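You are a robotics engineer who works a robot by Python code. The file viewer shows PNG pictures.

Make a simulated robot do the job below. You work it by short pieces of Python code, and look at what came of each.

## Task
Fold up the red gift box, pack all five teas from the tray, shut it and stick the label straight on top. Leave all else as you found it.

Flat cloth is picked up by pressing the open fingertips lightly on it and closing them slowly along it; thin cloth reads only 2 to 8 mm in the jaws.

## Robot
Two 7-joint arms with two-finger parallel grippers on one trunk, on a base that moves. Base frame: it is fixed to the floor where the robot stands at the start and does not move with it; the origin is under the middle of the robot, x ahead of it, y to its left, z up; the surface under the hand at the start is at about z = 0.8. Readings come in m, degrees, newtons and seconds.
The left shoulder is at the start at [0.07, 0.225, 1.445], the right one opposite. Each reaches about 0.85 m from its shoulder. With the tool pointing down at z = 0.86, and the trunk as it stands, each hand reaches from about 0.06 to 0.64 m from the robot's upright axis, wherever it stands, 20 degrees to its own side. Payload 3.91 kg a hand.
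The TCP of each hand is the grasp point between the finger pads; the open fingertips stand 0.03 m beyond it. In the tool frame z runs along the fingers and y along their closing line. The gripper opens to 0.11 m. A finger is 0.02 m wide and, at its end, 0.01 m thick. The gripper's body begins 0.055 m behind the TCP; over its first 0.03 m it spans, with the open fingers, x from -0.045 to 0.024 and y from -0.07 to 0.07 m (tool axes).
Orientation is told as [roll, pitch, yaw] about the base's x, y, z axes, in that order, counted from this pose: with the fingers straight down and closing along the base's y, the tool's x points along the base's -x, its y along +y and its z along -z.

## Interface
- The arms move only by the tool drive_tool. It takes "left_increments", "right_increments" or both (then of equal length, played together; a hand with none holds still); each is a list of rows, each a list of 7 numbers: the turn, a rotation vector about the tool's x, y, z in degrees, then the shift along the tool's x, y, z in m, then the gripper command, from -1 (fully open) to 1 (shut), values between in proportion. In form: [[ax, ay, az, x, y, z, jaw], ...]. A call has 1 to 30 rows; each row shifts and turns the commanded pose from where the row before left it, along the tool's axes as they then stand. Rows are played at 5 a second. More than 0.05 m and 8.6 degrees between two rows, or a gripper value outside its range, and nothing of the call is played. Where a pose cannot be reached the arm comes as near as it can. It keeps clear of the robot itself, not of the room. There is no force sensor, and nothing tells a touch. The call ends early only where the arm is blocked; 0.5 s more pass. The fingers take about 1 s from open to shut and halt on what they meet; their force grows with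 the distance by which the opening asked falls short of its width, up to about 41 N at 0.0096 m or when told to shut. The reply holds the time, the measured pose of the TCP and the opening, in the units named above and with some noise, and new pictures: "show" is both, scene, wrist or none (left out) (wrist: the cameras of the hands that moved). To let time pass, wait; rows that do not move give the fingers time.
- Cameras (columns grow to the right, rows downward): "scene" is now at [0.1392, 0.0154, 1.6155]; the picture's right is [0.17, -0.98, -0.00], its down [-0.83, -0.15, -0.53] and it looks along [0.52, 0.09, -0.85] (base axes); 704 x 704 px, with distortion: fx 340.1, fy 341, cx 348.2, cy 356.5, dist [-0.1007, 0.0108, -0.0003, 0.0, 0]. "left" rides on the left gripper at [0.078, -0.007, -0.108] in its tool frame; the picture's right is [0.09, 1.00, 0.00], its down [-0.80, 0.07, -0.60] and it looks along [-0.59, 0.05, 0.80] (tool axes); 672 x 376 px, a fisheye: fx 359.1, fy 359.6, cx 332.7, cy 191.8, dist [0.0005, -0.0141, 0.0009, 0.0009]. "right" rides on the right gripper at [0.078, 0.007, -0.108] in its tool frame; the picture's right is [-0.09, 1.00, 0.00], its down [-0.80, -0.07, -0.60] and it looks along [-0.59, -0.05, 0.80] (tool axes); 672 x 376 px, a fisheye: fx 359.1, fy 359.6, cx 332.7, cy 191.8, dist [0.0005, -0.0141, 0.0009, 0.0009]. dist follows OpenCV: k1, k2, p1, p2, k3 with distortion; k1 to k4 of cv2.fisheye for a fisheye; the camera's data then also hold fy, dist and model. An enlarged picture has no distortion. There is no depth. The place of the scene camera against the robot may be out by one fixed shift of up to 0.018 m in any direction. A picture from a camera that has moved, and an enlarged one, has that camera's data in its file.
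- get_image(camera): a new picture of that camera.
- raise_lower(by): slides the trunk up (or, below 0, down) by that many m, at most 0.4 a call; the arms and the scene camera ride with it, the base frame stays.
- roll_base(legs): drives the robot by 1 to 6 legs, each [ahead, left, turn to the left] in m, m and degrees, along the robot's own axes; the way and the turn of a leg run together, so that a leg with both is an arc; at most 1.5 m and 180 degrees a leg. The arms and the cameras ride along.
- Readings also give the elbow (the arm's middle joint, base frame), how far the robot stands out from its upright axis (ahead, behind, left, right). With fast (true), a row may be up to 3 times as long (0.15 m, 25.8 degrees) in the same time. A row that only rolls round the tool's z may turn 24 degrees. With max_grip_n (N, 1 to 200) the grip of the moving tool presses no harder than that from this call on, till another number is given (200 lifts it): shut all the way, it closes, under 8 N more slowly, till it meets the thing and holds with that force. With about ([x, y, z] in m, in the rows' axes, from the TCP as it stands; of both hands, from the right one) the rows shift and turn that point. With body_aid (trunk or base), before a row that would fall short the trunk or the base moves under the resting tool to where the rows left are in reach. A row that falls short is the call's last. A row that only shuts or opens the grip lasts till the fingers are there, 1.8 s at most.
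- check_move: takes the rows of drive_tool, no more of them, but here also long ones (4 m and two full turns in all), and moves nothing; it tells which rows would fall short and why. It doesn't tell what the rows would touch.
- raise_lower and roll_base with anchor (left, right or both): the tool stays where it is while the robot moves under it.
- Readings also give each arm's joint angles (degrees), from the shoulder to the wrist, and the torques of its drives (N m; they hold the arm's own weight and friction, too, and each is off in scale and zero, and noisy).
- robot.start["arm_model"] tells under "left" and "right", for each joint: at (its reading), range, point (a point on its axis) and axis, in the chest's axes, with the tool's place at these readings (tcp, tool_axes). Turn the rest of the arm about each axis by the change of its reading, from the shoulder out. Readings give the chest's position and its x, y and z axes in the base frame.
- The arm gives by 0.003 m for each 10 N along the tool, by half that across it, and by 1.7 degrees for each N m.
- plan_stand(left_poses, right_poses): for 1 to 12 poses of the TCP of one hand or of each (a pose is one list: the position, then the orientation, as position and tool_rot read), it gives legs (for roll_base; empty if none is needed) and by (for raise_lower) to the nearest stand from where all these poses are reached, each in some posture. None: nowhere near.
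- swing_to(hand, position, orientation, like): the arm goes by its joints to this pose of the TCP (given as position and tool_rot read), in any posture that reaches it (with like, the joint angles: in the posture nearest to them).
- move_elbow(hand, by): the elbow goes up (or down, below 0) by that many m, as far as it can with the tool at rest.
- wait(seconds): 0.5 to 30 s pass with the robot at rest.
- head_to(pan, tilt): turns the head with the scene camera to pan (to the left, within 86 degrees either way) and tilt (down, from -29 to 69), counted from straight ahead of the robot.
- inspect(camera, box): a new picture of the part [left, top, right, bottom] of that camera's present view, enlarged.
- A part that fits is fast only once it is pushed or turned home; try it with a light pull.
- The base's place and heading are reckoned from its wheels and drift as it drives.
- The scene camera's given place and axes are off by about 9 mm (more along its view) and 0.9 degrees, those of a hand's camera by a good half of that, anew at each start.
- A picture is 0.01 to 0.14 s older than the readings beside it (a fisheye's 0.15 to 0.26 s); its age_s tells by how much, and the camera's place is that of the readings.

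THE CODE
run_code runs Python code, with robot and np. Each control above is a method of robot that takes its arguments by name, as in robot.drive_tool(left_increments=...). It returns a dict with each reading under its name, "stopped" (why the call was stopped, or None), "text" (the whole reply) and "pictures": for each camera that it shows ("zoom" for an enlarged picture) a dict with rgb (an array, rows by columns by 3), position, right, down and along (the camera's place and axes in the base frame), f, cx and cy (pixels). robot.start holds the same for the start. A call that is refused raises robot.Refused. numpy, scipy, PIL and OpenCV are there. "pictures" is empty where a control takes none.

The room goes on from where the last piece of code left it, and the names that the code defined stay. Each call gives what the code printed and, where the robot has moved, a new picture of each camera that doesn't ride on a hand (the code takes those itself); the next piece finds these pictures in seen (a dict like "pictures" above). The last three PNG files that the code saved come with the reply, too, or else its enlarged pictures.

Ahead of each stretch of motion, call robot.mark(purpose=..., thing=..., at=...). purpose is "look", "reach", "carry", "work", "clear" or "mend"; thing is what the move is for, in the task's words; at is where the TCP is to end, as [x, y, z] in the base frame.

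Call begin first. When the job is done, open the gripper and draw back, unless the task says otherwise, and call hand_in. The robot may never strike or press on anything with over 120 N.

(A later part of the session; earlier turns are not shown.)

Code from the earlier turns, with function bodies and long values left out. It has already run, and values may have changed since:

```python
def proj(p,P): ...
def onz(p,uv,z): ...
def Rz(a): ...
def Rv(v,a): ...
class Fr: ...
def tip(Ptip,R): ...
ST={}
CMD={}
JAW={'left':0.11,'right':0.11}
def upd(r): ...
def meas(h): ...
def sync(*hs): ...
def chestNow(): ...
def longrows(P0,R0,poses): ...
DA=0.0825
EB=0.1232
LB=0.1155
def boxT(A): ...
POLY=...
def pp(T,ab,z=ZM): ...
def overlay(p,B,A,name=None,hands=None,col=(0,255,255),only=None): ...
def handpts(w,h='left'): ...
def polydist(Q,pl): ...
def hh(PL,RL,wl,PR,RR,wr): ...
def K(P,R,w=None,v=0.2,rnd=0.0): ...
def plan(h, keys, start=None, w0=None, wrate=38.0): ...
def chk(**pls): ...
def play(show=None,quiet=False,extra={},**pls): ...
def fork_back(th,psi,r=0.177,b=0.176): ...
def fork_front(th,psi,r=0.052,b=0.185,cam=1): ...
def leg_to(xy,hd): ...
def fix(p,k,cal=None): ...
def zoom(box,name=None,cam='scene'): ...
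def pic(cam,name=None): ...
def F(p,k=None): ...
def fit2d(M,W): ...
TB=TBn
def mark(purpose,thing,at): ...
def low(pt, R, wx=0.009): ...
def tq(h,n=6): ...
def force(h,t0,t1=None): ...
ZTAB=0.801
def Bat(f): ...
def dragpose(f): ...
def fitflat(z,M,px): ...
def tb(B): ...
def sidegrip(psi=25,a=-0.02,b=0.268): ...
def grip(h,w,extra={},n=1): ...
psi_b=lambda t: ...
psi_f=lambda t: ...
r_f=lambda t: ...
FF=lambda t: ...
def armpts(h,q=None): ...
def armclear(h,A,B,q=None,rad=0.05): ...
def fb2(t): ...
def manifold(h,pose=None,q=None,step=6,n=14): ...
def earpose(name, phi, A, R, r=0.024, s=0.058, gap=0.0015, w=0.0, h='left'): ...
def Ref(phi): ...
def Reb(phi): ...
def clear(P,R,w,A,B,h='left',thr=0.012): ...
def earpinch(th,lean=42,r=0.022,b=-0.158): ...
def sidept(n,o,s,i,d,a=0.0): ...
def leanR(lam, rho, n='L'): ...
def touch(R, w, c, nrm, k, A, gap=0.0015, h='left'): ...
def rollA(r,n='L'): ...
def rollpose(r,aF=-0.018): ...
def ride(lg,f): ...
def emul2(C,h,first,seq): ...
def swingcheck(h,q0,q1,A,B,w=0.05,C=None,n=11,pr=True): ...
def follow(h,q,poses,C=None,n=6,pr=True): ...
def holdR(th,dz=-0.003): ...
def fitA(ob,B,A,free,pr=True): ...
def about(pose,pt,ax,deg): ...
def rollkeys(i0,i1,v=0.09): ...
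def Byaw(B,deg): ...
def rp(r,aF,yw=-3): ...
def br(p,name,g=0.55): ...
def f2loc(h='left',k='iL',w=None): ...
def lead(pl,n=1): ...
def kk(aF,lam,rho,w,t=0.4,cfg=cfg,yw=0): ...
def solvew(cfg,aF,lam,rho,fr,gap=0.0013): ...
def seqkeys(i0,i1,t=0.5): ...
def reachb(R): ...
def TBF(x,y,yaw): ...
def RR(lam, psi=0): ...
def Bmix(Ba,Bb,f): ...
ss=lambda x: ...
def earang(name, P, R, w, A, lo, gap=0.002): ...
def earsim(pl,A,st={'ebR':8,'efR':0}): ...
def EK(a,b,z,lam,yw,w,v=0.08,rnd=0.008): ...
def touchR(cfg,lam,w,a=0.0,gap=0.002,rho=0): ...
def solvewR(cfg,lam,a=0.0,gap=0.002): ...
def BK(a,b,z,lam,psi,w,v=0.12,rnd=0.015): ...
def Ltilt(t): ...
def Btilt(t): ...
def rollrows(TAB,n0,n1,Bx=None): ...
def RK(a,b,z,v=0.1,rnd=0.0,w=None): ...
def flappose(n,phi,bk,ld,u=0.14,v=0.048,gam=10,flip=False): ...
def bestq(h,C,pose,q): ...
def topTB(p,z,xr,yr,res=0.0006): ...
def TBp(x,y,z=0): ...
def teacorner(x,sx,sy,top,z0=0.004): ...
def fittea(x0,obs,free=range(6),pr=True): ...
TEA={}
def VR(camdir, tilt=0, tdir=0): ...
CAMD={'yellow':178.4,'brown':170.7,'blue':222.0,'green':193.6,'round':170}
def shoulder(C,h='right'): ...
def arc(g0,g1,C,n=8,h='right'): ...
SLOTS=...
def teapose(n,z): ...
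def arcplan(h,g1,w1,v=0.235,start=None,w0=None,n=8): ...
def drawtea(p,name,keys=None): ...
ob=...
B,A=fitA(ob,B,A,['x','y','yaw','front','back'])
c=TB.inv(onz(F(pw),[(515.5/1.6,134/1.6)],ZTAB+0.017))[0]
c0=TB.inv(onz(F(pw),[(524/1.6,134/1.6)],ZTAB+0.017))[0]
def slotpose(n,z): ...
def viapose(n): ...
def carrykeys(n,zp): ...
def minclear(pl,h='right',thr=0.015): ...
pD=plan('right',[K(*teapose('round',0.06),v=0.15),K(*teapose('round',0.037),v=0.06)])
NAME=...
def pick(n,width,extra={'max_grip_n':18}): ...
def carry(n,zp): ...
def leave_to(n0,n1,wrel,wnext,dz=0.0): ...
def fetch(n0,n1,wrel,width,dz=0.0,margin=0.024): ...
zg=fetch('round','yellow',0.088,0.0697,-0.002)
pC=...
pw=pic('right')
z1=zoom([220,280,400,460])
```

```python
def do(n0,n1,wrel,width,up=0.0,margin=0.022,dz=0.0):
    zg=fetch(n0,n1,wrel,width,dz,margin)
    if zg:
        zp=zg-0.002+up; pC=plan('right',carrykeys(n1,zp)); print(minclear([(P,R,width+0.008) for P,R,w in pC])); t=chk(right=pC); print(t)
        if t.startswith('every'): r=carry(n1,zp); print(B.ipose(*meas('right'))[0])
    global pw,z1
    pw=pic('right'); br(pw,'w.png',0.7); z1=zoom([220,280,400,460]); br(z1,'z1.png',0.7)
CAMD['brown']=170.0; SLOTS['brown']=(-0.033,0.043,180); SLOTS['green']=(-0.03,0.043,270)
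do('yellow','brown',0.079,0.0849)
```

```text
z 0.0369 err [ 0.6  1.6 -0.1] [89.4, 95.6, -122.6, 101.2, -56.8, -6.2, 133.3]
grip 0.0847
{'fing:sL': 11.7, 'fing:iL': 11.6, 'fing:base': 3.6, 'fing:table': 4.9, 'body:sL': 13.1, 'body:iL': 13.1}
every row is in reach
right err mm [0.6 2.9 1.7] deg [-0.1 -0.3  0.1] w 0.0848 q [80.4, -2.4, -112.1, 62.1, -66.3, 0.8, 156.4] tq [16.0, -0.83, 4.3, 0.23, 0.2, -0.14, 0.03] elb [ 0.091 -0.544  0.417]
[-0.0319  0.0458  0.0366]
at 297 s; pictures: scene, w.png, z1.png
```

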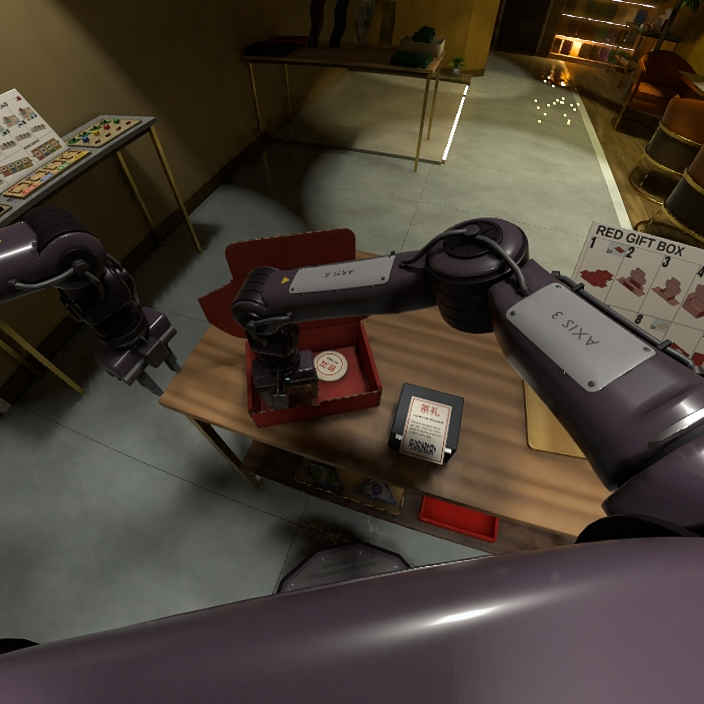

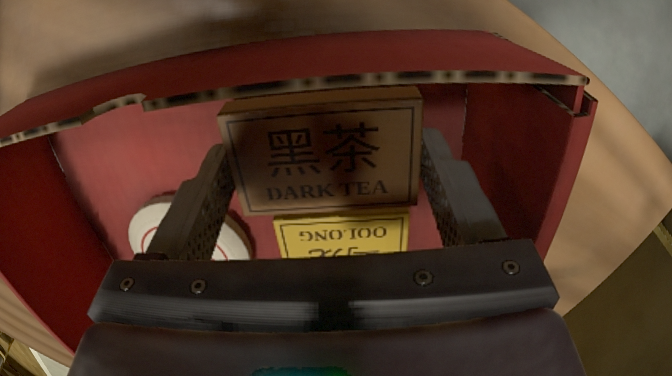

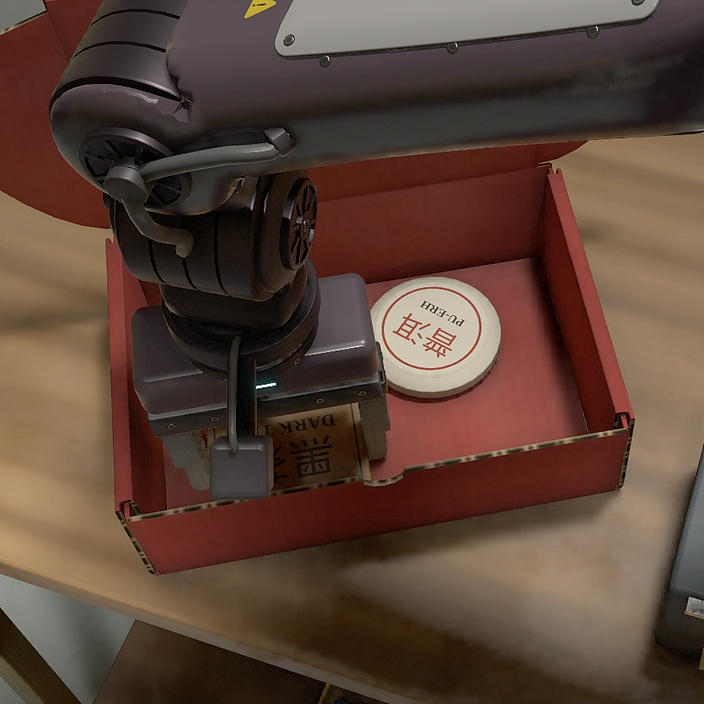

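```python
CAMD['blue']=221.8; SLOTS['blue']=(-0.042,-0.054,180)
do('brown','blue',0.093,0.069,dz=-0.001)
```

```text
z 0.0383 err [0.9 1.6 1.3] [95.4, 79.4, -130.0, 82.1, -55.6, 5.1, 81.5]
grip 0.0684
{'fing:sR': 8.7, 'fing:iR': 8.5, 'fing:base': 5.0, 'fing:efR': 12.7, 'fing:table': 6.3, 'body:efR': 13.7, 'body:oR': 13.4, 'body:sR': 13.0, 'body:iR': 13.3}
every row is in reach
right err mm [0.5 1.3 0. ] deg [-0.2  0.1 -0.2] w 0.0682 q [81.7, 16.0, -112.0, 79.0, -64.7, -3.6, 154.0] tq [16.77, -0.19, 4.92, 0.88, 0.06, -0.01, 0.04] elb [ 0.135 -0.632  0.428]
[-0.0413 -0.0529  0.0363]
at 311 s; pictures: scene, w.png, z1.png
```

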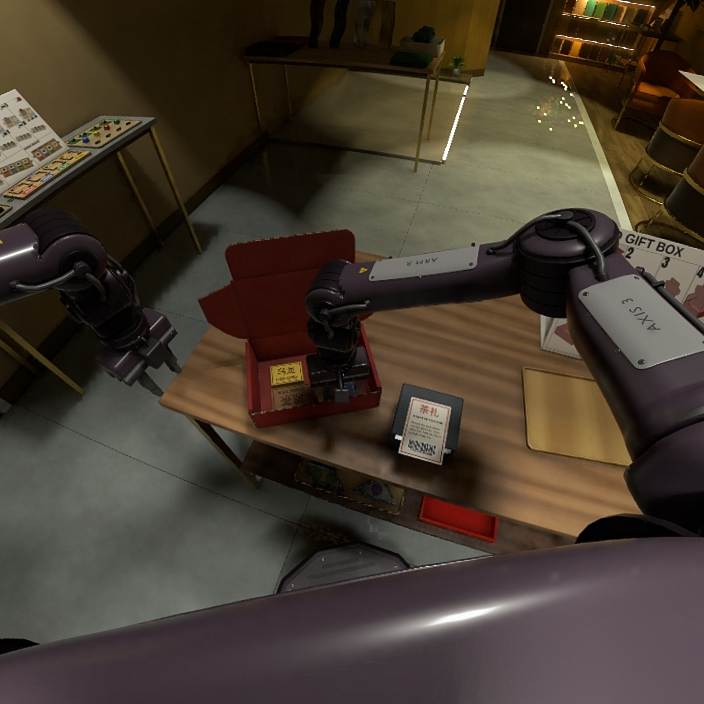

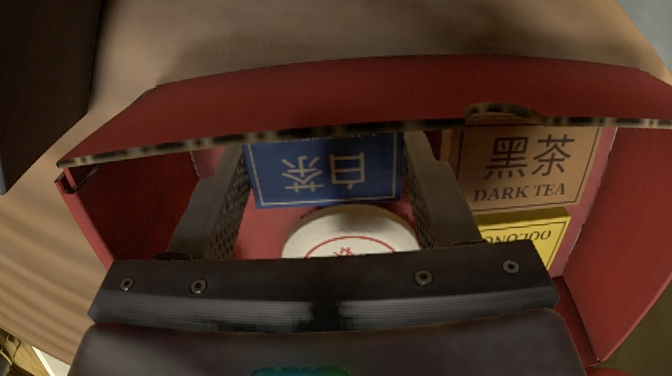

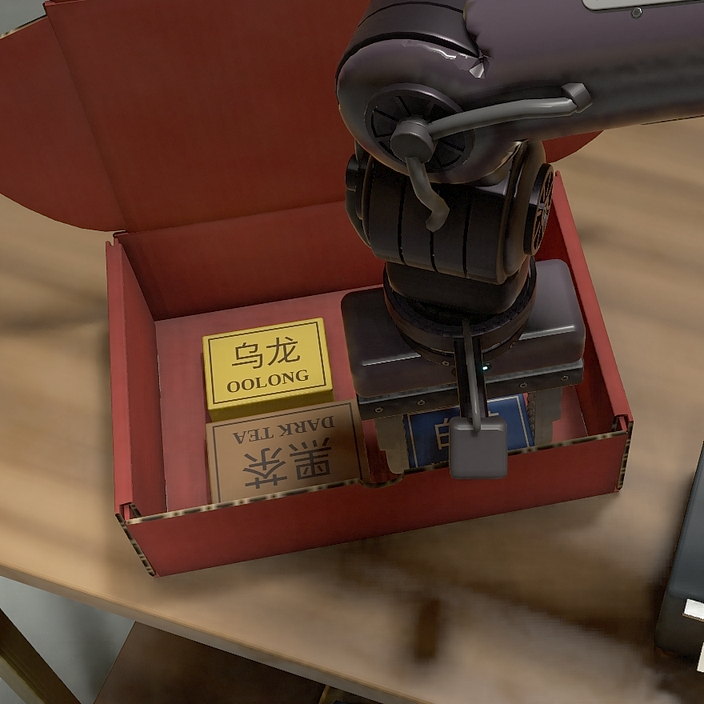

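```python
SLOTS['green']=(-0.03,0.044,270)
do('blue','green',0.077,0.0505,up=0.0132,margin=0.018)
```

```text
z 0.0396 err [1.  2.1 2.6] [67.6, 82.3, -122.9, 40.6, -44.6, 35.9, 80.7]
grip 0.0487
{'fing:front': 12.8}
every row is in reach
right err mm [1.  3.6 3.5] deg [-0.3 -0.2 -0. ] w 0.0487 q [84.2, -3.3, -115.6, 63.8, -64.8, 5.1, 69.6] tq [12.96, -1.28, 2.82, 0.11, -0.18, 0.23, 0.02] elb [ 0.092 -0.541  0.442]
[-0.0284  0.0474  0.0543]
at 326 s; pictures: scene, w.png, z1.png
```

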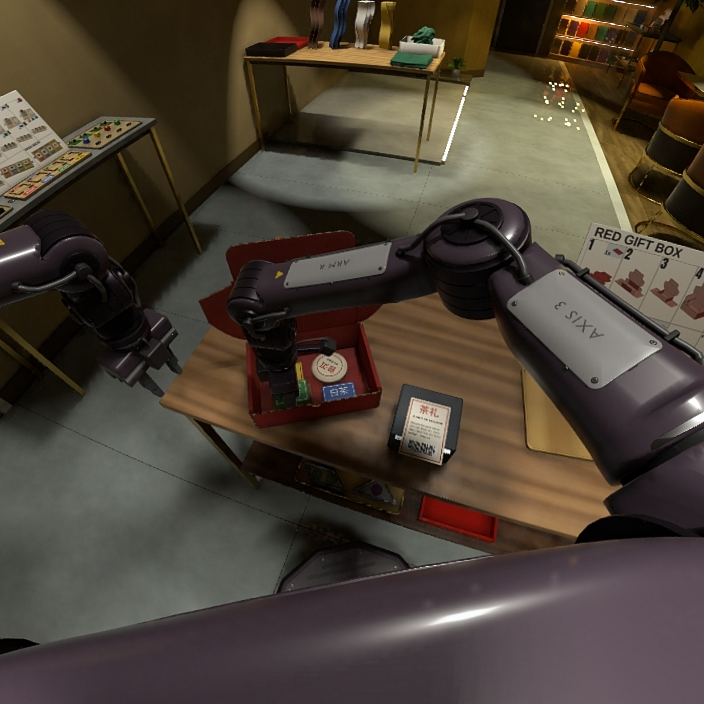

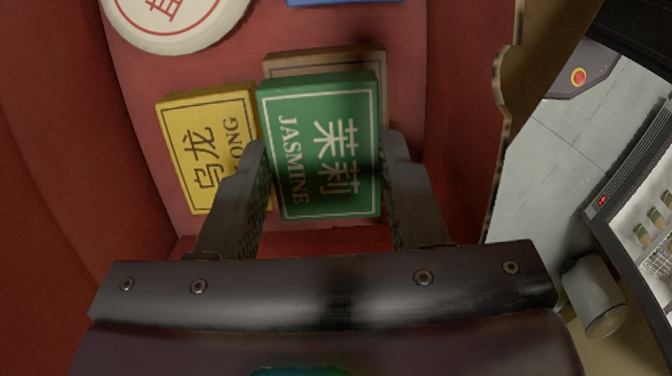

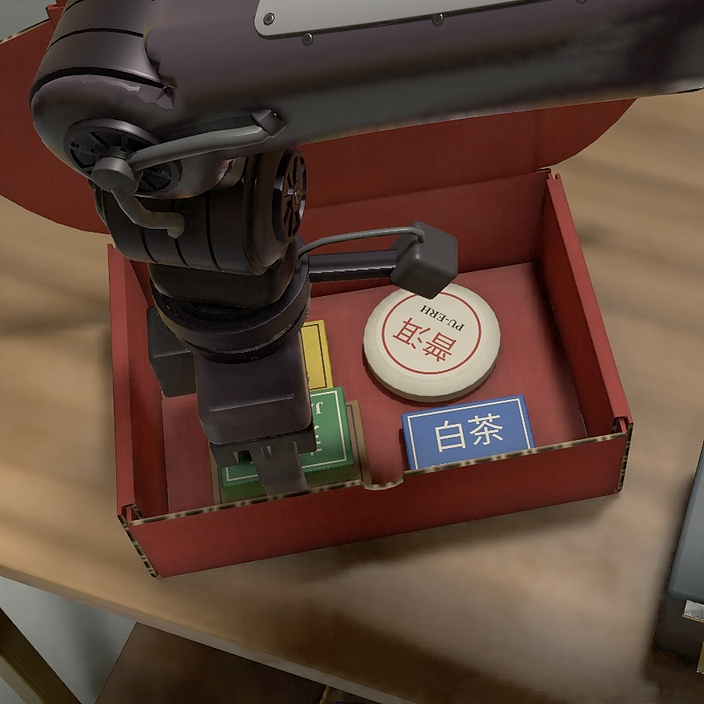

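```python
FP=dict(u=0.135,v=0.054,gam=11)
LS=[(0,86,1.6),(25,86,1.6),(51,86,2),(77,87,2.5),(102,88,3),(102,91,18),(102,92,33),(102,92,46)]
def pre(G,d=0.055,out=0.02): return G[0]-G[1][:,2]*d+G[1][:,0]*out,G[1]
def tuckpose(tau,ld,s=0.052,pitch=70,b=0.0,w=0.05,bk=92,gap=0.002,yw=0):
    T=boxT({'back':bk,'lid':ld,'tuck':tau})['tuck']; c=pp(T,[(0.32+s,b)])[0]; nrm=-T[:3,2]
    R=Rz(yw)@Rv([0,1,0],-(90-pitch))@RR(0,90); f=handpts(w,'right')['fing']@R.T-0.026*R[:,2]
    for d in np.arange(0.04,0.0,-0.0005):
        if polydist((f+c+nrm*d-T[:3,3])@T[:3,:3],POLY['tuck']).min()<gap: break
    return c+nrm*d-0.026*R[:,2],R
def backstop(a=0.096,b=0.035,z=0.06,lean=15): return tip([a,b,z],Rv([1,0,0],-lean)@RR(0,90))
TS=[tuckpose(0,46,pitch=80),tuckpose(22,46,pitch=80),tuckpose(60,48,pitch=78),tuckpose(108,54,pitch=72),tuckpose(106,72,pitch=70),tip([-0.055,0,0.08],Rv([0,1,0],-10)@RR(0,90))]
for g in TS: print(g[0].round(3),g[1][:,2].round(2))
G=flappose('R',*LS[-1],**FP); print(clear(*G,0.003,A|{'back':92,'lid':46,'dR':102},B,'right',0.03), clear(*backstop(),0.0,A|{'back':92,'lid':46,'dR':90,'dL':90},B,'left',0.03))
Cn=chestNow()
for up in (0.0,0.03,0.06,0.1):
    C=Fr(Cn.o+[0,0,up],R=Cn.R)
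    sR=[(np.array([-0.03,0.044,0.16]),RR(0,0)),(np.array([0.0,-0.15,0.25]),RR(5,0)),pre(flappose('R',*LS[0],**FP))]+[flappose('R',*s,**FP) for s in LS]+[pre(G,0.1,0)]+TS
    GLf=flappose('L',*LS[-1],**FP); bs=backstop()
    sL=[pre(flappose('L',*LS[0],**FP))]+[flappose('L',*s,**FP) for s in LS]+[pre(GLf,0.06,0),(np.array([-0.05,0.22,0.22]),Rv([0,1,0],-25)@bs[1]),(bs[0]+[0.01,0.06,0.07],bs[1]),bs]
    print(up,'R:',emul2(C,'right',[],[B.pose(*g) for g in sR])[:140].replace('\n',' '),'\n   L:',emul2(C,'left',[],[B.pose(*g) for g in sL])[:140].replace('\n',' '))
```

```text
[-0.074  0.     0.255] [ 0.17  0.   -0.98]
[-0.088  0.     0.239] [ 0.17  0.   -0.98]
[-0.099  0.     0.196] [ 0.21  0.   -0.98]
[-0.086  0.     0.147] [ 0.31  0.   -0.95]
[-0.094  0.     0.096] [ 0.34  0.   -0.94]
[-0.06  0.    0.11] [ 0.17  0.   -0.98]
{'fing:efR': 28.3, 'fing:dR': 1.5, 'fing:oR': 29.2, 'fing:sR': 26.8, 'fing:iR': 26.8, 'body:tuck': 5.3, 'cam:disp': 25.9} {'fing:back': 5.5, 'fing:lid': 6.3, 'body:lid': 29.2, 'body:dL': 29.2, 'cam:lid': 13.7, 'cam:tuck': 26.4}
0.0 R: right hand would fall short: row 13, 14, 15 (row 13: joint 6 at its end (1 is at the shoulder); short by 0.033 m and 12.0 degrees; another p 
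   L: left hand would fall short: row 6, 7, 8, 9, 10, 11, 13 (row 6: the arm would meet the other arm; short by 0.024 m and 26.0 degrees; the last
0.03 R: right hand would fall short: row 13, 14 (row 13: joint 6 at its end (1 is at the shoulder); short by 0.019 m and 7.0 degrees; another postur 
   L: left hand would fall short: row 6, 7, 8, 9, 10, 11, 13 (row 6: the arm would meet the other arm; short by 0.024 m and 26.0 degrees; the last
0.06 R: right hand would fall short: row 13 (row 13: joint 6 at its end (1 is at the shoulder); short by 0.005 m and 2.0 degrees; another posture of 
   L: left hand would fall short: row 6, 7, 8, 9, 10, 11 (row 6: the arm would meet the other arm; short by 0.025 m and 27.0 degrees; another post
0.1 R: every row is in reach 
   L: left hand would fall short: row 6, 7, 8, 9, 10, 11, 13 (row 6: the arm would meet the other arm; short by 0.025 m and 27.0 degrees; another
at 326 s; pictures: scene
```

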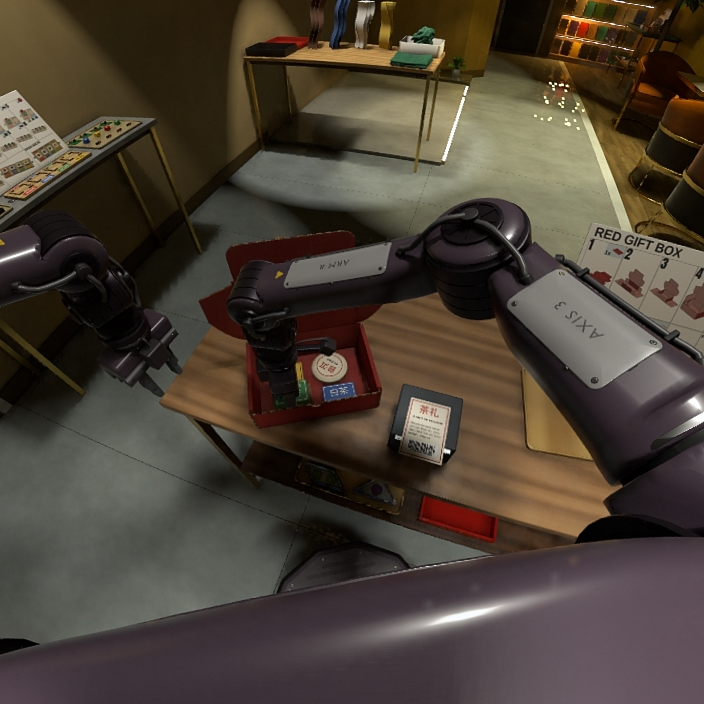

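```python
P,R=CMD['right']; mark('clear',NAME['green'],P+[0,0,0.073])
r=play(right=[(P+[0,0,0.002],R,0.06)]*3)
r=upd(robot.raise_lower(by=0.07)); print(r['stopped']); sync(); print(B.ipose(*CMD['right'])[0],B.ipose(*CMD['left'])[0])
G0={n:flappose(n,*LS[0],**FP) for n in 'LR'}
kR=[K(*B.pose(np.array([-0.025,-0.06,0.19]),RR(0,0)),v=0.2,rnd=0.05),K(*B.pose(np.array([0.02,-0.19,0.265]),RR(6,0)),v=0.2,rnd=0.04),K(*B.pose(*pre(G0['R'])),w=0.05,v=0.15)]
kL=[K(*B.pose(np.array([0.05,0.225,0.28]),Rz(-8)@leanR(6,0,'L')),v=0.1,rnd=0.03),K(*B.pose(*pre(G0['L'])),w=0.05,v=0.08)]
pR=plan('right',kR); pL=plan('left',kL); print(len(pR),len(pL),minclear(pR,'right',0.03),minclear(pL,'left',0.03))
seq=lambda n:[B.pose(*flappose(n,*s,**FP)) for s in LS]
pad=lambda ks,n:[(k['P'],k['R']) for k in ks]+[(ks[-1]['P'],ks[-1]['R'])]*(n-len(ks))
print(robot.check_move(left_increments=longrows(*CMD['left'],pad(kL,3)+seq('L')),right_increments=longrows(*CMD['right'],pad(kR,3)+seq('R')))['text'])
```

```text
right err mm [ 0.8  0.3 -1.1] deg [-0.3 -0.1 -0. ] w 0.0598 q [84.1, -2.8, -115.7, 64.5, -64.6, 4.8, 69.7] tq [16.65, -0.92, 4.4, -0.47, -0.04, -0.03, 0.02] elb [ 0.097 -0.546  0.439]
None
[-0.0305  0.0457  0.1212] [-0.0278  0.2517  0.238 ]
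10 9 {'body:tuck': 21.7, 'fing:dR': 25.8} {}
every row is in reach
at 329 s; pictures: scene
```

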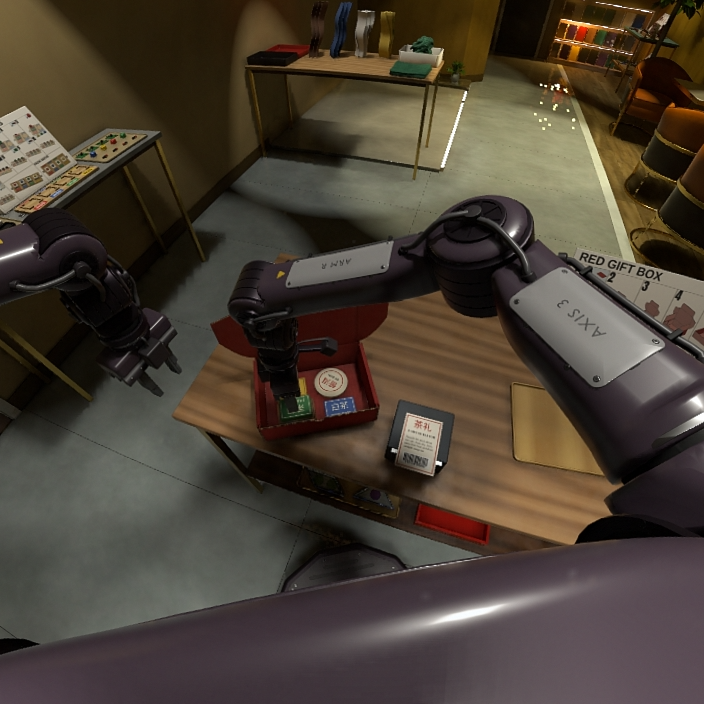

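```python
mark('reach','dust flaps of the lid',B.pose(*G0['R'])[0])
r=play(left=pL,right=pR)
ps=pic('scene'); c=proj(F(ps),B.p([0.02,0,0.12]))[0]; z1=zoom([c[0]-125,c[1]-125,c[0]+125,c[1]+125]); overlay(F(z1),B,A,'z1o.png')
pl_=pic('left'); pr_=pic('right')
def ov2(p,name,Bx=None,Ax=None,g=0.55):
    q=dict(p); q['rgb']=(255*(p['rgb']/255.)**g).astype(np.uint8); overlay(F(q),Bx or B,Ax or A,name)
ov2(pl_,'l.png'); ov2(pr_,'r.png')
```

```text
left err mm [-1.  -1.8  1.1] deg [-0.2 -0.2  0.4] w 0.0496 q [98.2, 24.4, -113.2, 57.0, -72.2, 27.2, 35.5] tq [26.12, 0.13, 4.72, -1.63, 0.14, 0.18, 0.01] elb [-0.179 -0.098  0.581]
right err mm [ 2.5 -1.3  0.4] deg [ 0.2 -0.2 -0.2] w 0.05 q [99.2, 24.7, -116.6, 55.1, -71.0, 30.3, 33.2] tq [20.06, -0.19, 4.22, -1.83, 0.07, 0.18, 0.07] elb [ 0.148 -0.675  0.585]
at 333 s; pictures: scene, z1o.png, l.png, r.png
```

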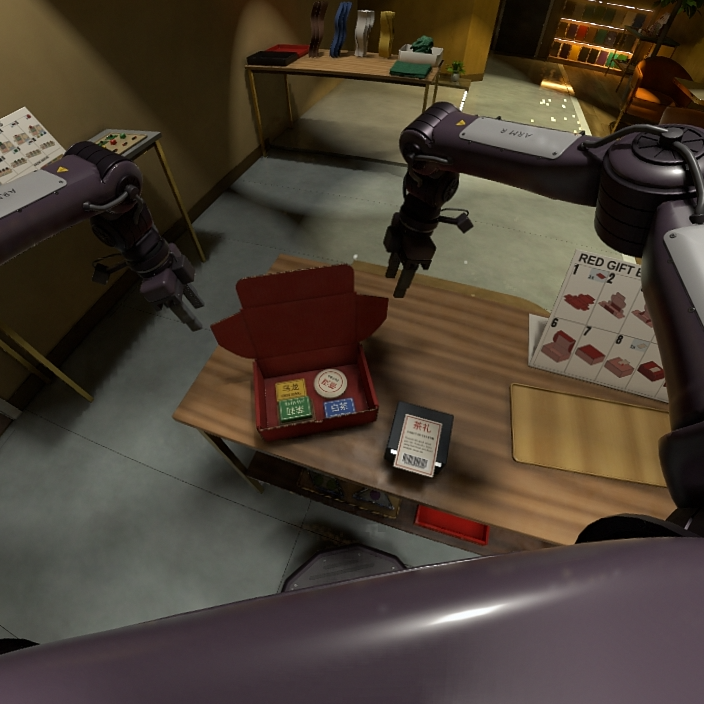

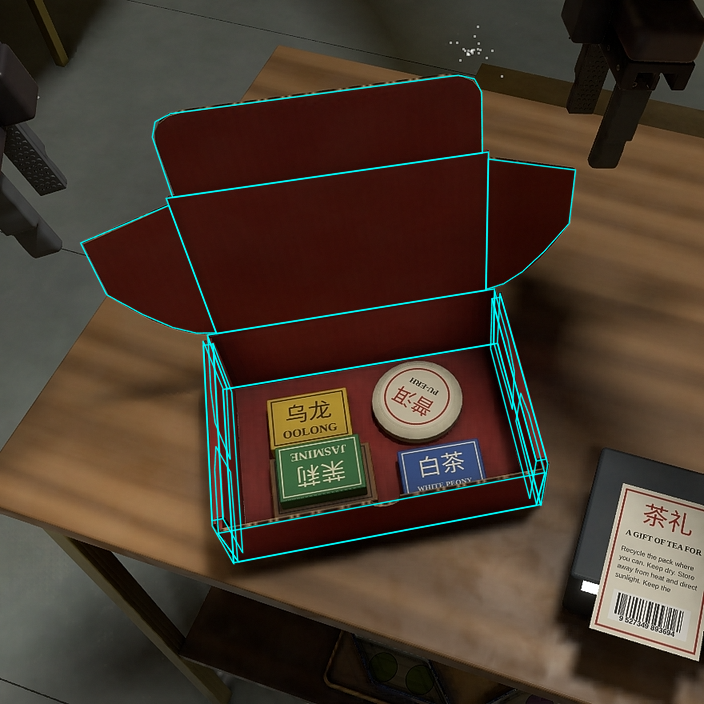

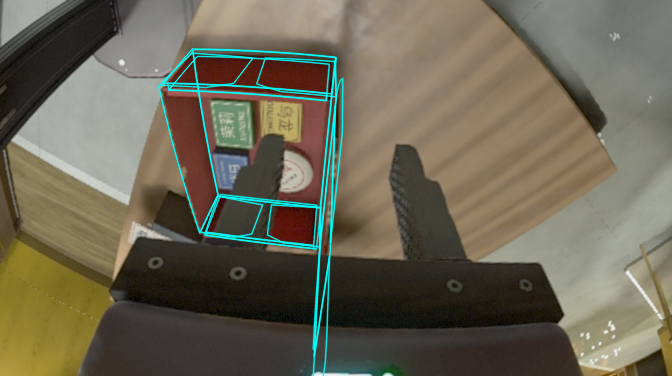

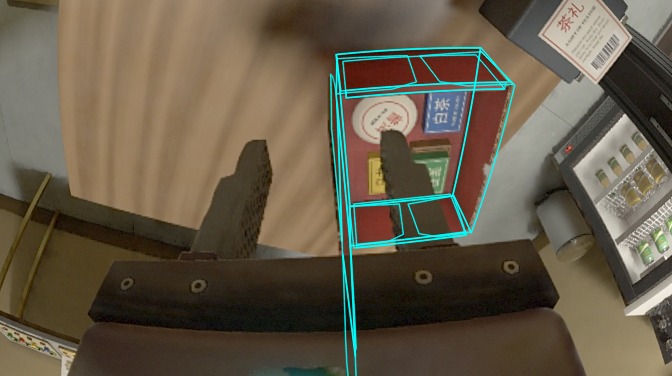

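```python
zr=zoom([300,30,530,260],cam='right'); ov2(zr,'r.png'); zl=zoom([140,30,370,260],cam='left'); ov2(zl,'l.png')
br(zr,'r2.png',0.55)
```

```text
at 333 s; pictures: r.png, l.png, r2.png
```

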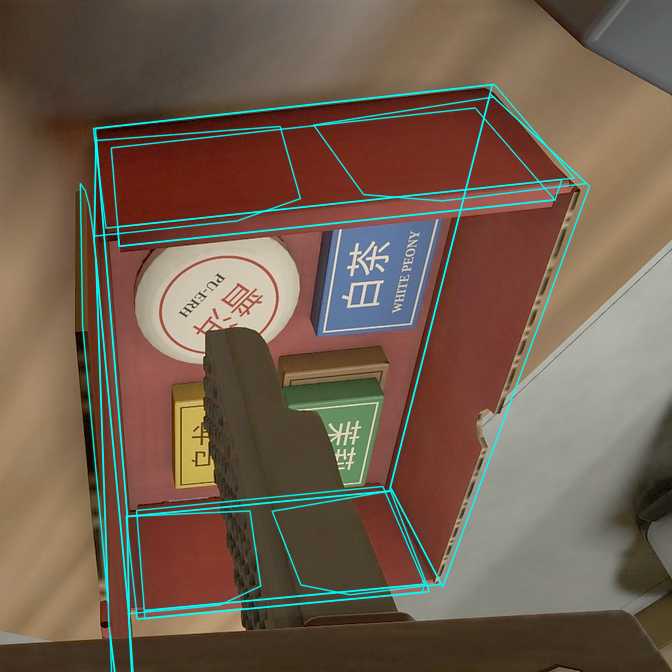

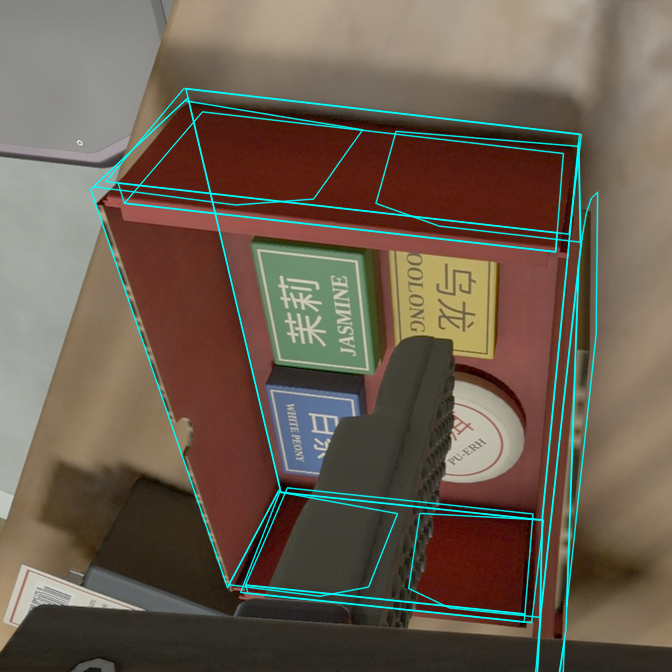

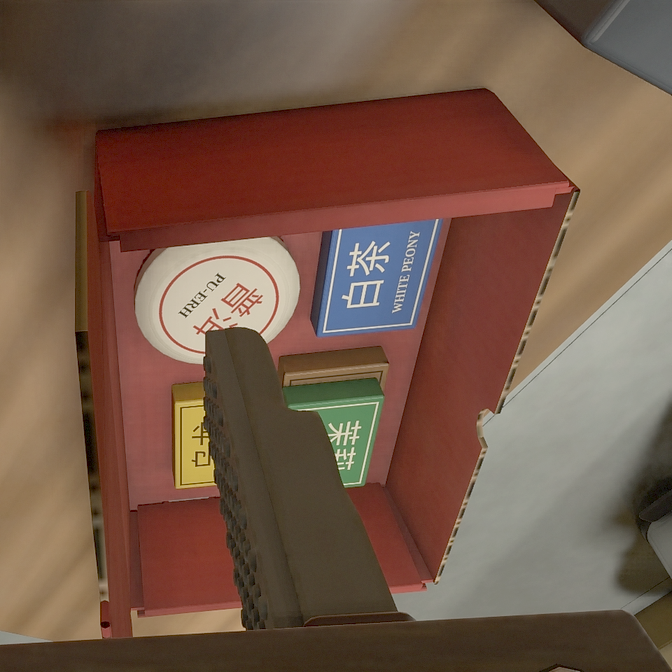

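```python
B=Fr(B.p([-0.0005,-0.0015,0]),B.ang)
def fp(n,s): return B.pose(*flappose(n,*s,**FP))
pls={h:lead(plan(h,[K(*fp(n,LS[0]),w=0.022,v=0.07)]))+[(*fp(n,LS[0]),0.0)]*3 for h,n in(('left','L'),('right','R'))}
r=play(**pls,extra={'max_grip_n':20})
if not r['stopped'] and max(ST['left_gripper_width'],ST['right_gripper_width'])<0.005 and min(ST['left_gripper_width'],ST['right_gripper_width'])>0.0005:
    t0l,t0r=tq('left'),tq('right')
    S=[(102*f,86+2*f,1.6+1.4*f) for f in np.interp(np.arange(1,18),[0,2,15,17],[0,0.07,0.93,1])]
    mark('work','dust flaps of the lid',fp('R',S[-1])[0])
    r=play(left=[(*fp('L',s),0.0) for s in S],right=[(*fp('R',s),0.0) for s in S]); print(force('left',t0l),force('right',t0r))
    A|={'dL':102,'dR':102,'back':88,'lid':3}
z1=zoom([c[0]-125,c[1]-125,c[0]+125,c[1]+125]); ov2(z1,'z1o.png',g=0.75); pl_=pic('left'); pr_=pic('right'); ov2(pl_,'l.png'); ov2(pr_,'r.png')
```

```text
left err mm [0.5 0.9 0.3] deg [-0.3  0.2 -0. ] w 0.0022 q [92.1, 19.7, -112.8, 53.1, -68.2, 25.1, 37.2] tq [26.44, 1.08, 4.11, -2.11, 0.11, -0.13, 0.02] elb [-0.157 -0.113  0.552]
right err mm [1.7 0.  0.9] deg [ 0.1  0.3 -0.2] w 0.0022 q [93.3, 21.3, -115.3, 53.6, -67.0, 27.0, 36.3] tq [20.08, 1.02, 3.71, -1.81, -0.11, -0.12, 0.03] elb [ 0.148 -0.657  0.556]
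left err mm [-0.  -1.3  0.8] deg [-0.1  0.   0. ] w 0.0022 q [85.6, 23.5, -96.4, 82.9, -77.1, -14.3, 160.9] tq [22.8, 0.76, 5.87, -0.41, 0.03, -0.43, 0.19] elb [-0.171 -0.101  0.522]
right err mm [ 0.5 -0.1  1.9] deg [-0.   0.1  0.2] w 0.0024 q [85.8, 26.9, -96.5, 84.7, -76.6, -14.2, 158.8] tq [16.97, 0.81, 5.05, -0.17, -0.3, -0.51, 0.17] elb [ 0.15  -0.687  0.524]
[-2.5276 -2.675  -2.3208] [-3.2567  1.1285 -1.6599]
at 340 s; pictures: scene, z1o.png, l.png, r.png
```

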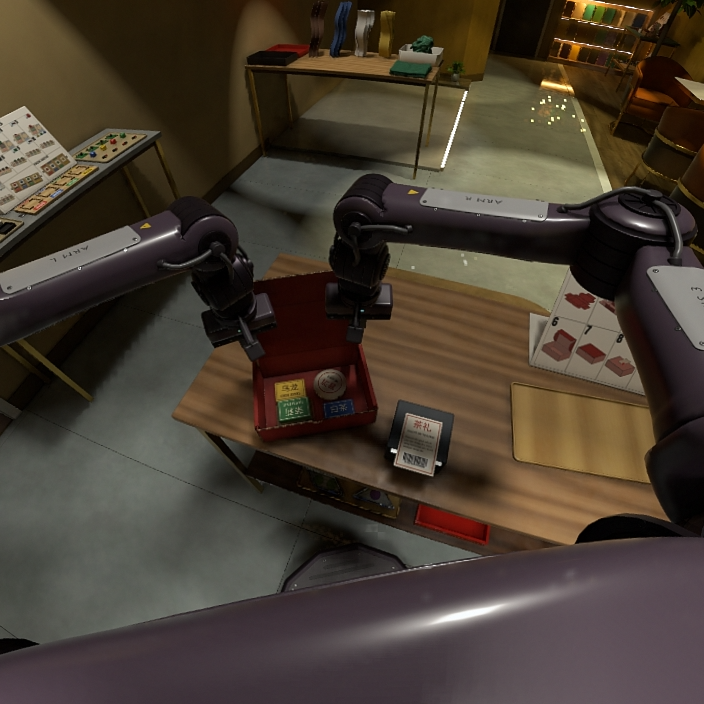

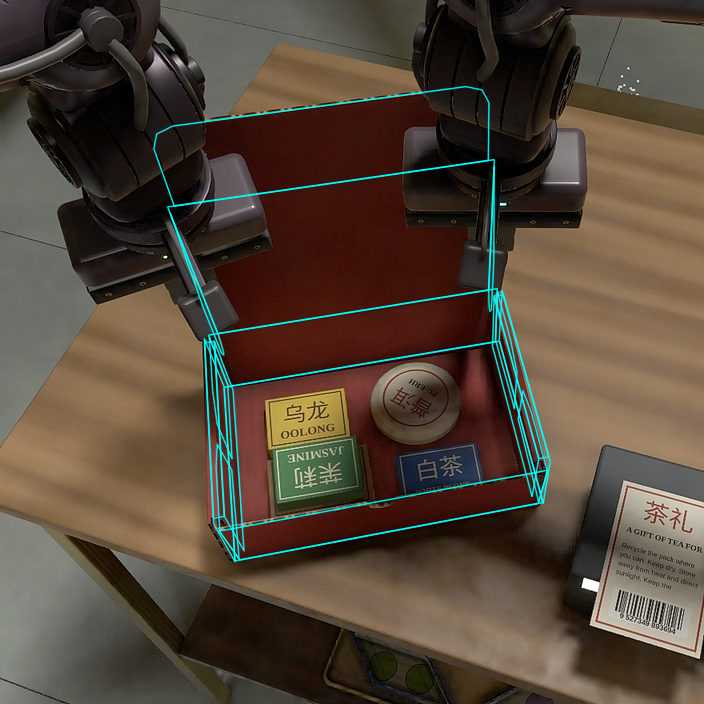

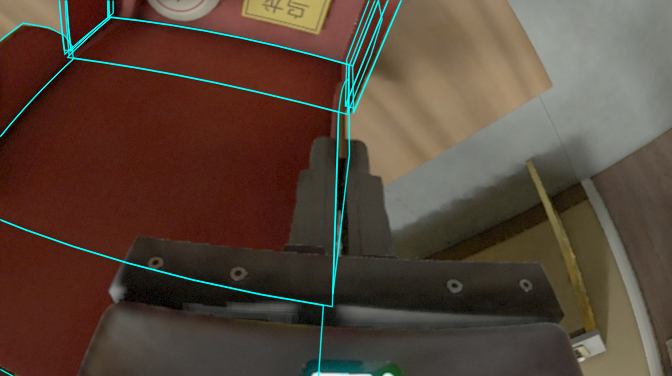

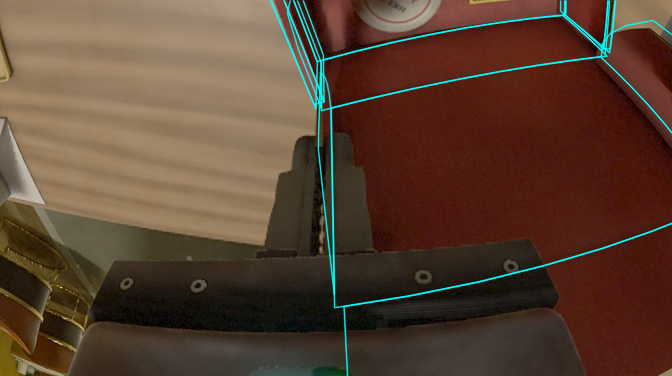

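```python
S=[(102,np.interp(i,[0,3,6,12],[88,90,91,91.5]),np.interp(i,[0,1,2,11,12],[3,4.5,8,44,46.5])) for i in range(1,13)]
mark('work','lid of the red gift box',fp('R',S[-1])[0]); t0l,t0r=tq('left'),tq('right')
r=play(left=[(*fp('L',s),0.0) for s in S],right=[(*fp('R',s),0.0) for s in S]); print(force('left',t0l),force('right',t0r))
A|={'back':91.5,'lid':46.5}
z1=zoom([c[0]-125,c[1]-95,c[0]+125,c[1]+155]); ov2(z1,'z1o.png',g=0.75); zl=zoom([250,0,450,200],cam='left'); zr=zoom([220,0,420,200],cam='right'); br(zl,'l.png',0.5); br(zr,'r.png',0.5)
```

```text
left err mm [ 0.7 -1.5  1.2] deg [ 0.1  0.1 -0.3] w 0.0022 q [82.2, 22.8, -138.9, 109.4, -5.1, -78.7, 150.6] tq [17.47, 2.45, 3.66, 1.32, 0.57, -2.13, 0.24] elb [-0.178 -0.099  0.493]
right err mm [-1.4 -2.3  2.9] deg [-0.1  0.1  0.1] w 0.0021 q [85.3, 24.2, -144.9, 111.2, 4.2, -77.6, 145.9] tq [11.71, 0.82, 2.05, 2.44, 0.64, -0.61, 0.32] elb [ 0.147 -0.682  0.512]
[-9.2466  3.7703 -0.6669] [-7.6659 -3.3486 -3.4532]
at 343 s; pictures: scene, z1o.png, l.png, r.png
```

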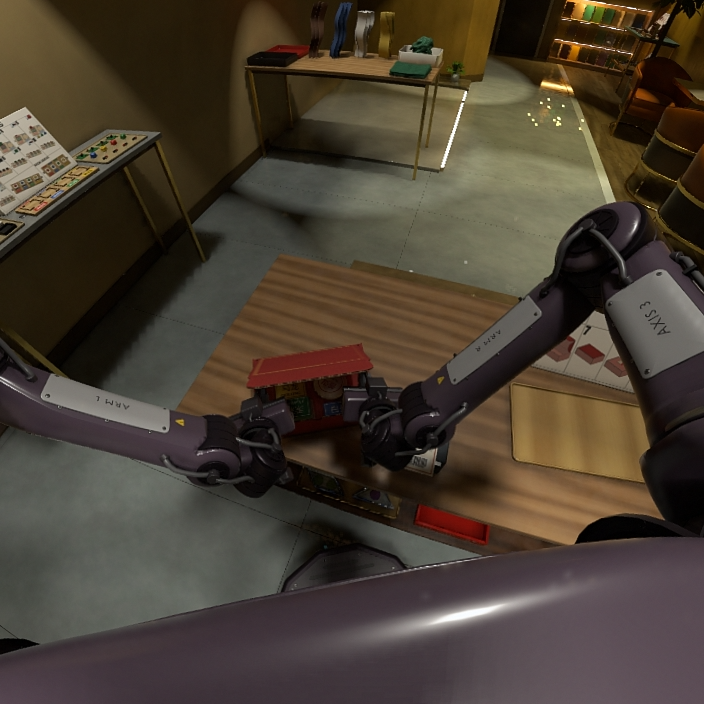

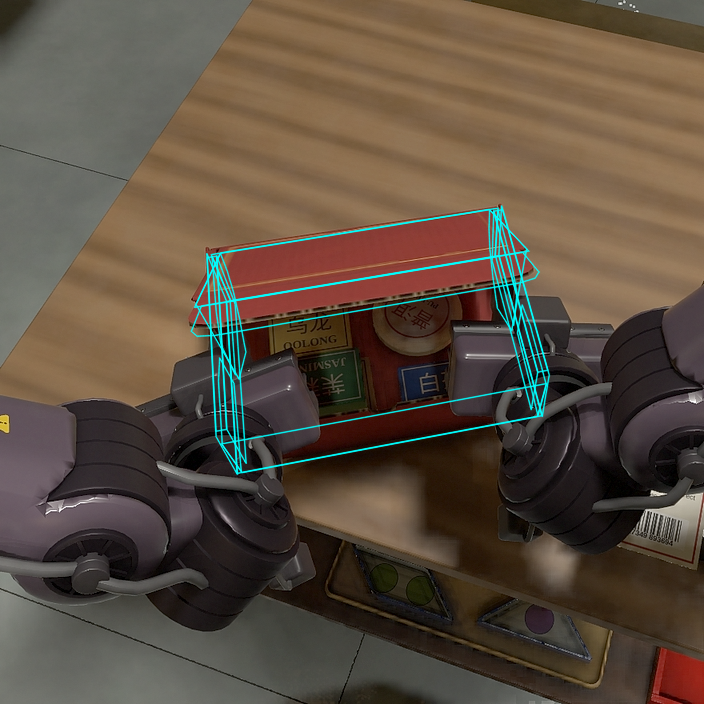

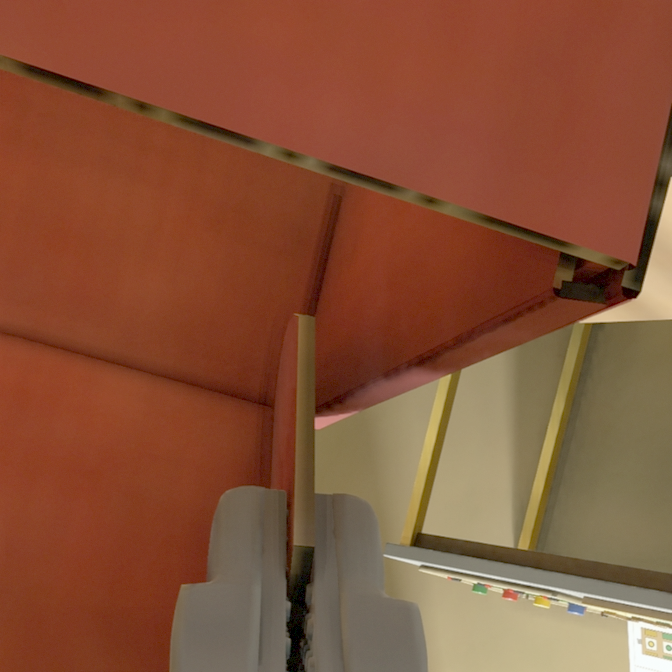

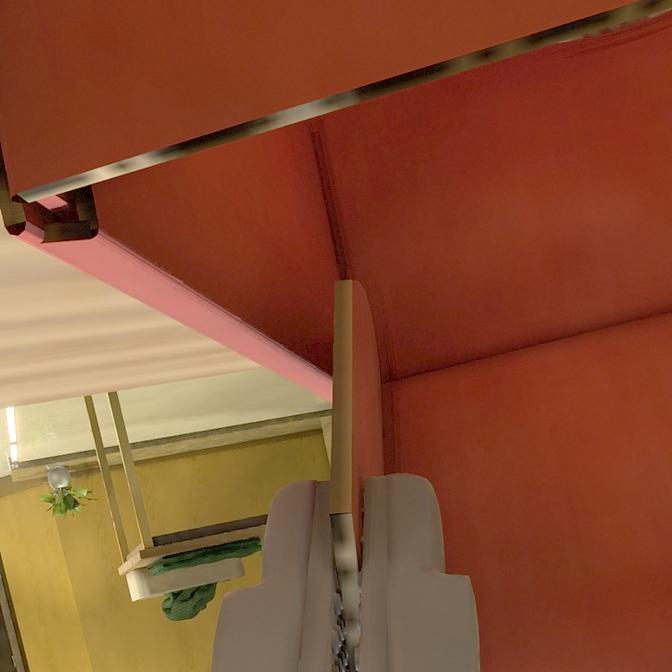

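```python
z2=zoom([235,325,395,485]); br(z2,'z2.png',0.75); ov2(z2,'z2o.png',g=0.75)
```

```text
at 343 s; pictures: z2.png, z2o.png
```

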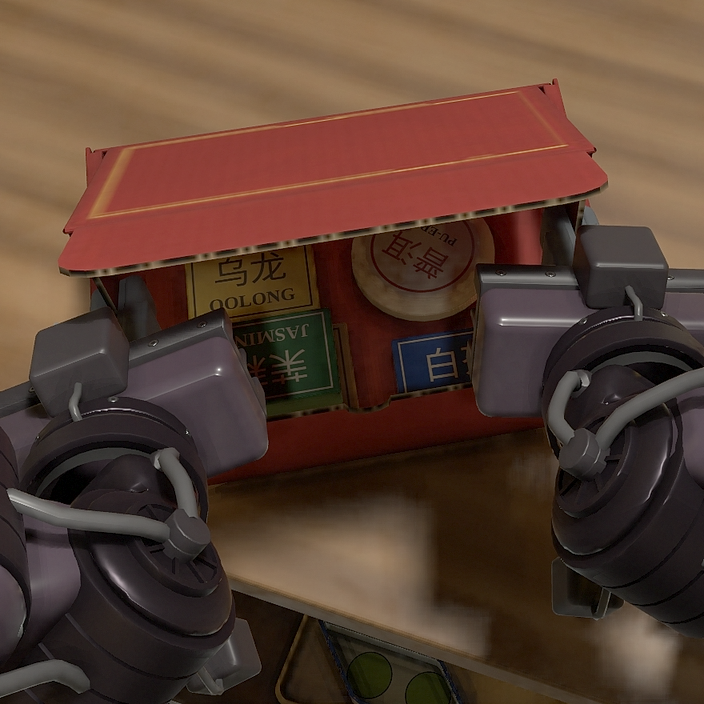

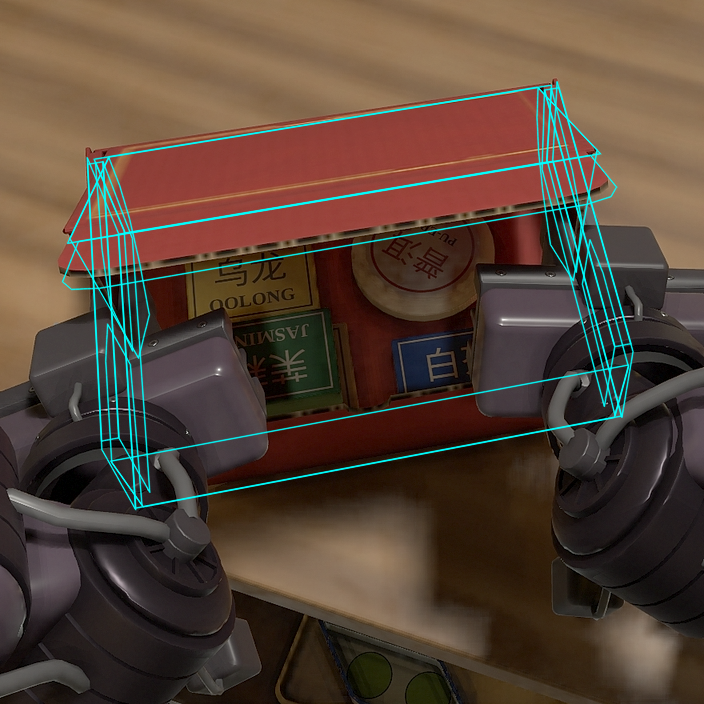

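```python
ob=[(z2,'lid',(0.32,LB),(64,233)),(z2,'lid',(0.32,-LB),(595,152)),(z2,'oL',(0.0833,0.204),(88,151)),(z2,'oR',(0.0833,-0.204),(555,81)),(z2,'front',(-0.16,0.011),(349,405)),(z2,'front',(-0.16,-0.011),(387,400)),(z2,'tuck',(0.3917,0.094),(95,273)),(z2,'tuck',(0.3917,-0.094),(578,196))]
B,A=fitA(ob,B,A|{'tuck':0},['x','y','yaw','lid','tuck'])
GRn=B.ipose(*CMD['right']); GLn=B.ipose(*CMD['left']); LD0=A['lid']; BKW=A['back']
def tuckpose(tau,ld,s=0.052,pitch=70,b=0.0,w=0.05,gap=0.002,yw=0):
    T=boxT({'back':BKW,'lid':ld,'tuck':tau})['tuck']; c=pp(T,[(0.32+s,b)])[0]; nrm=-T[:3,2]
    R=Rz(yw)@Rv([0,1,0],-(90-pitch))@RR(0,90); f=handpts(w,'right')['fing']@R.T-0.026*R[:,2]
    for d in np.arange(0.04,0.0,-0.0005):
        if polydist((f+c+nrm*d-T[:3,3])@T[:3,:3],POLY['tuck']).min()<gap: break
    return c+nrm*d-0.026*R[:,2],R
T0=tuckpose(0,LD0,0.054,62,-0.062,0.04); T1=tuckpose(18,LD0,0.054,62,-0.062,0.04); nrm=-boxT(A)['lid'][:3,2]; print(nrm,T0[0],GRn[0])
kR=[K(*B.pose(GRn[0]+[0,-0.005,0],GRn[1]),w=0.036)|{'t':0.6},
    K(*B.pose(GRn[0]-GRn[1][:,2]*0.04+[0,-0.008,0],GRn[1]),v=0.1,rnd=0.012),
    K(*B.pose(GRn[0]-GRn[1][:,2]*0.06+[0,-0.06,0]+nrm*0.02,Rv([0,1,0],8)@RR(0,90)@np.eye(3) if False else Rv([0,1,0],-48)@RR(0,90)),v=0.12,rnd=0.02),
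    K(*B.pose(T0[0]+[0,-0.1,0]+nrm*0.016,T0[1]),w=0.04,v=0.12,rnd=0.025),
    K(*B.pose(T0[0]+nrm*0.016,T0[1]),v=0.12,rnd=0.008),K(*B.pose(*T0),v=0.04),K(*B.pose(*T1),v=0.02)]
pR=lead(plan('right',kR,w0=0.003),2); Ax=A|{'dR':90}
for P,R,w in pR: g=B.ipose(P,R); print(np.round(g[0],3),round(w,3),clear(*g,w,Ax,B,'right',0.015),round(hh(*GLn,0.003,*g,w),3))
print(chk(right=pR))
```

```text
(array([ 0.1472, -0.305 ]), np.float64(28.68)) z 0.8010 rp [0. 0.] {'back': 91.5, 'front': 84.5, 'efL': 90.0, 'lid': 46.9, 'ebL': 90.0, 'oL': 90.0, 'sL': 90.0, 'iL': 90.0, 'ebR': 90.0, 'efR': 90.0, 'oR': 90.0, 'sR': 90.0, 'iR': 90.0, 'dL': 102.0, 'dR': 102.0, 'tuck': -2.0} res [ 0  1  1 -1 -1 -3  1 -4 -3  3  5  0 -3  0  1  0]
[ 0.6644 -0.      0.7474] [-0.0827 -0.062   0.2535] [-0.0577 -0.1059  0.1305]
[-0.058 -0.108  0.13 ] 0.036 {'fing:dR': 7.7, 'body:tuck': 7.9} 0.054
[-0.058 -0.109  0.13 ] 0.036 {'fing:dR': 9.5, 'body:tuck': 7.9} 0.056
[-0.058 -0.111  0.13 ] 0.036 {'fing:dR': 11.2, 'body:tuck': 7.9} 0.058
[-0.074 -0.112  0.141] 0.036 {'fing:dR': 12.7, 'body:tuck': 12.1} 0.059
[-0.09  -0.115  0.151] 0.036 {} 0.063
[-0.093 -0.133  0.161] 0.037 {} 0.084
[-0.095 -0.154  0.172] 0.038 {} 0.107
[-0.092 -0.163  0.19 ] 0.039 {} 0.121
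[-0.086 -0.163  0.212] 0.04 {} 0.127
[-0.08  -0.163  0.235] 0.04 {} 0.134
[-0.075 -0.159  0.255] 0.04 {} 0.138
[-0.072 -0.145  0.265] 0.04 {} 0.129
[-0.072 -0.122  0.265] 0.04 {} 0.11
[-0.072 -0.098  0.265] 0.04 {} 0.092
[-0.072 -0.074  0.265] 0.04 {} 0.077
[-0.074 -0.063  0.263] 0.04 {'fing:tuck': 12.8} 0.069
[-0.08  -0.062  0.257] 0.04 {'fing:tuck': 4.0} 0.063
[-0.084 -0.062  0.252] 0.04 {'fing:tuck': 0.5} 0.059
[-0.087 -0.062  0.249] 0.04 {'fing:tuck': 0.3} 0.057
[-0.09  -0.062  0.247] 0.04 {'fing:tuck': 0.1} 0.055
[-0.092 -0.062  0.244] 0.04 {'fing:tuck': 0.1} 0.054
[-0.095 -0.062  0.241] 0.04 {'fing:tuck': 0.2} 0.052
every row is in reach
at 343 s; pictures: scene
```

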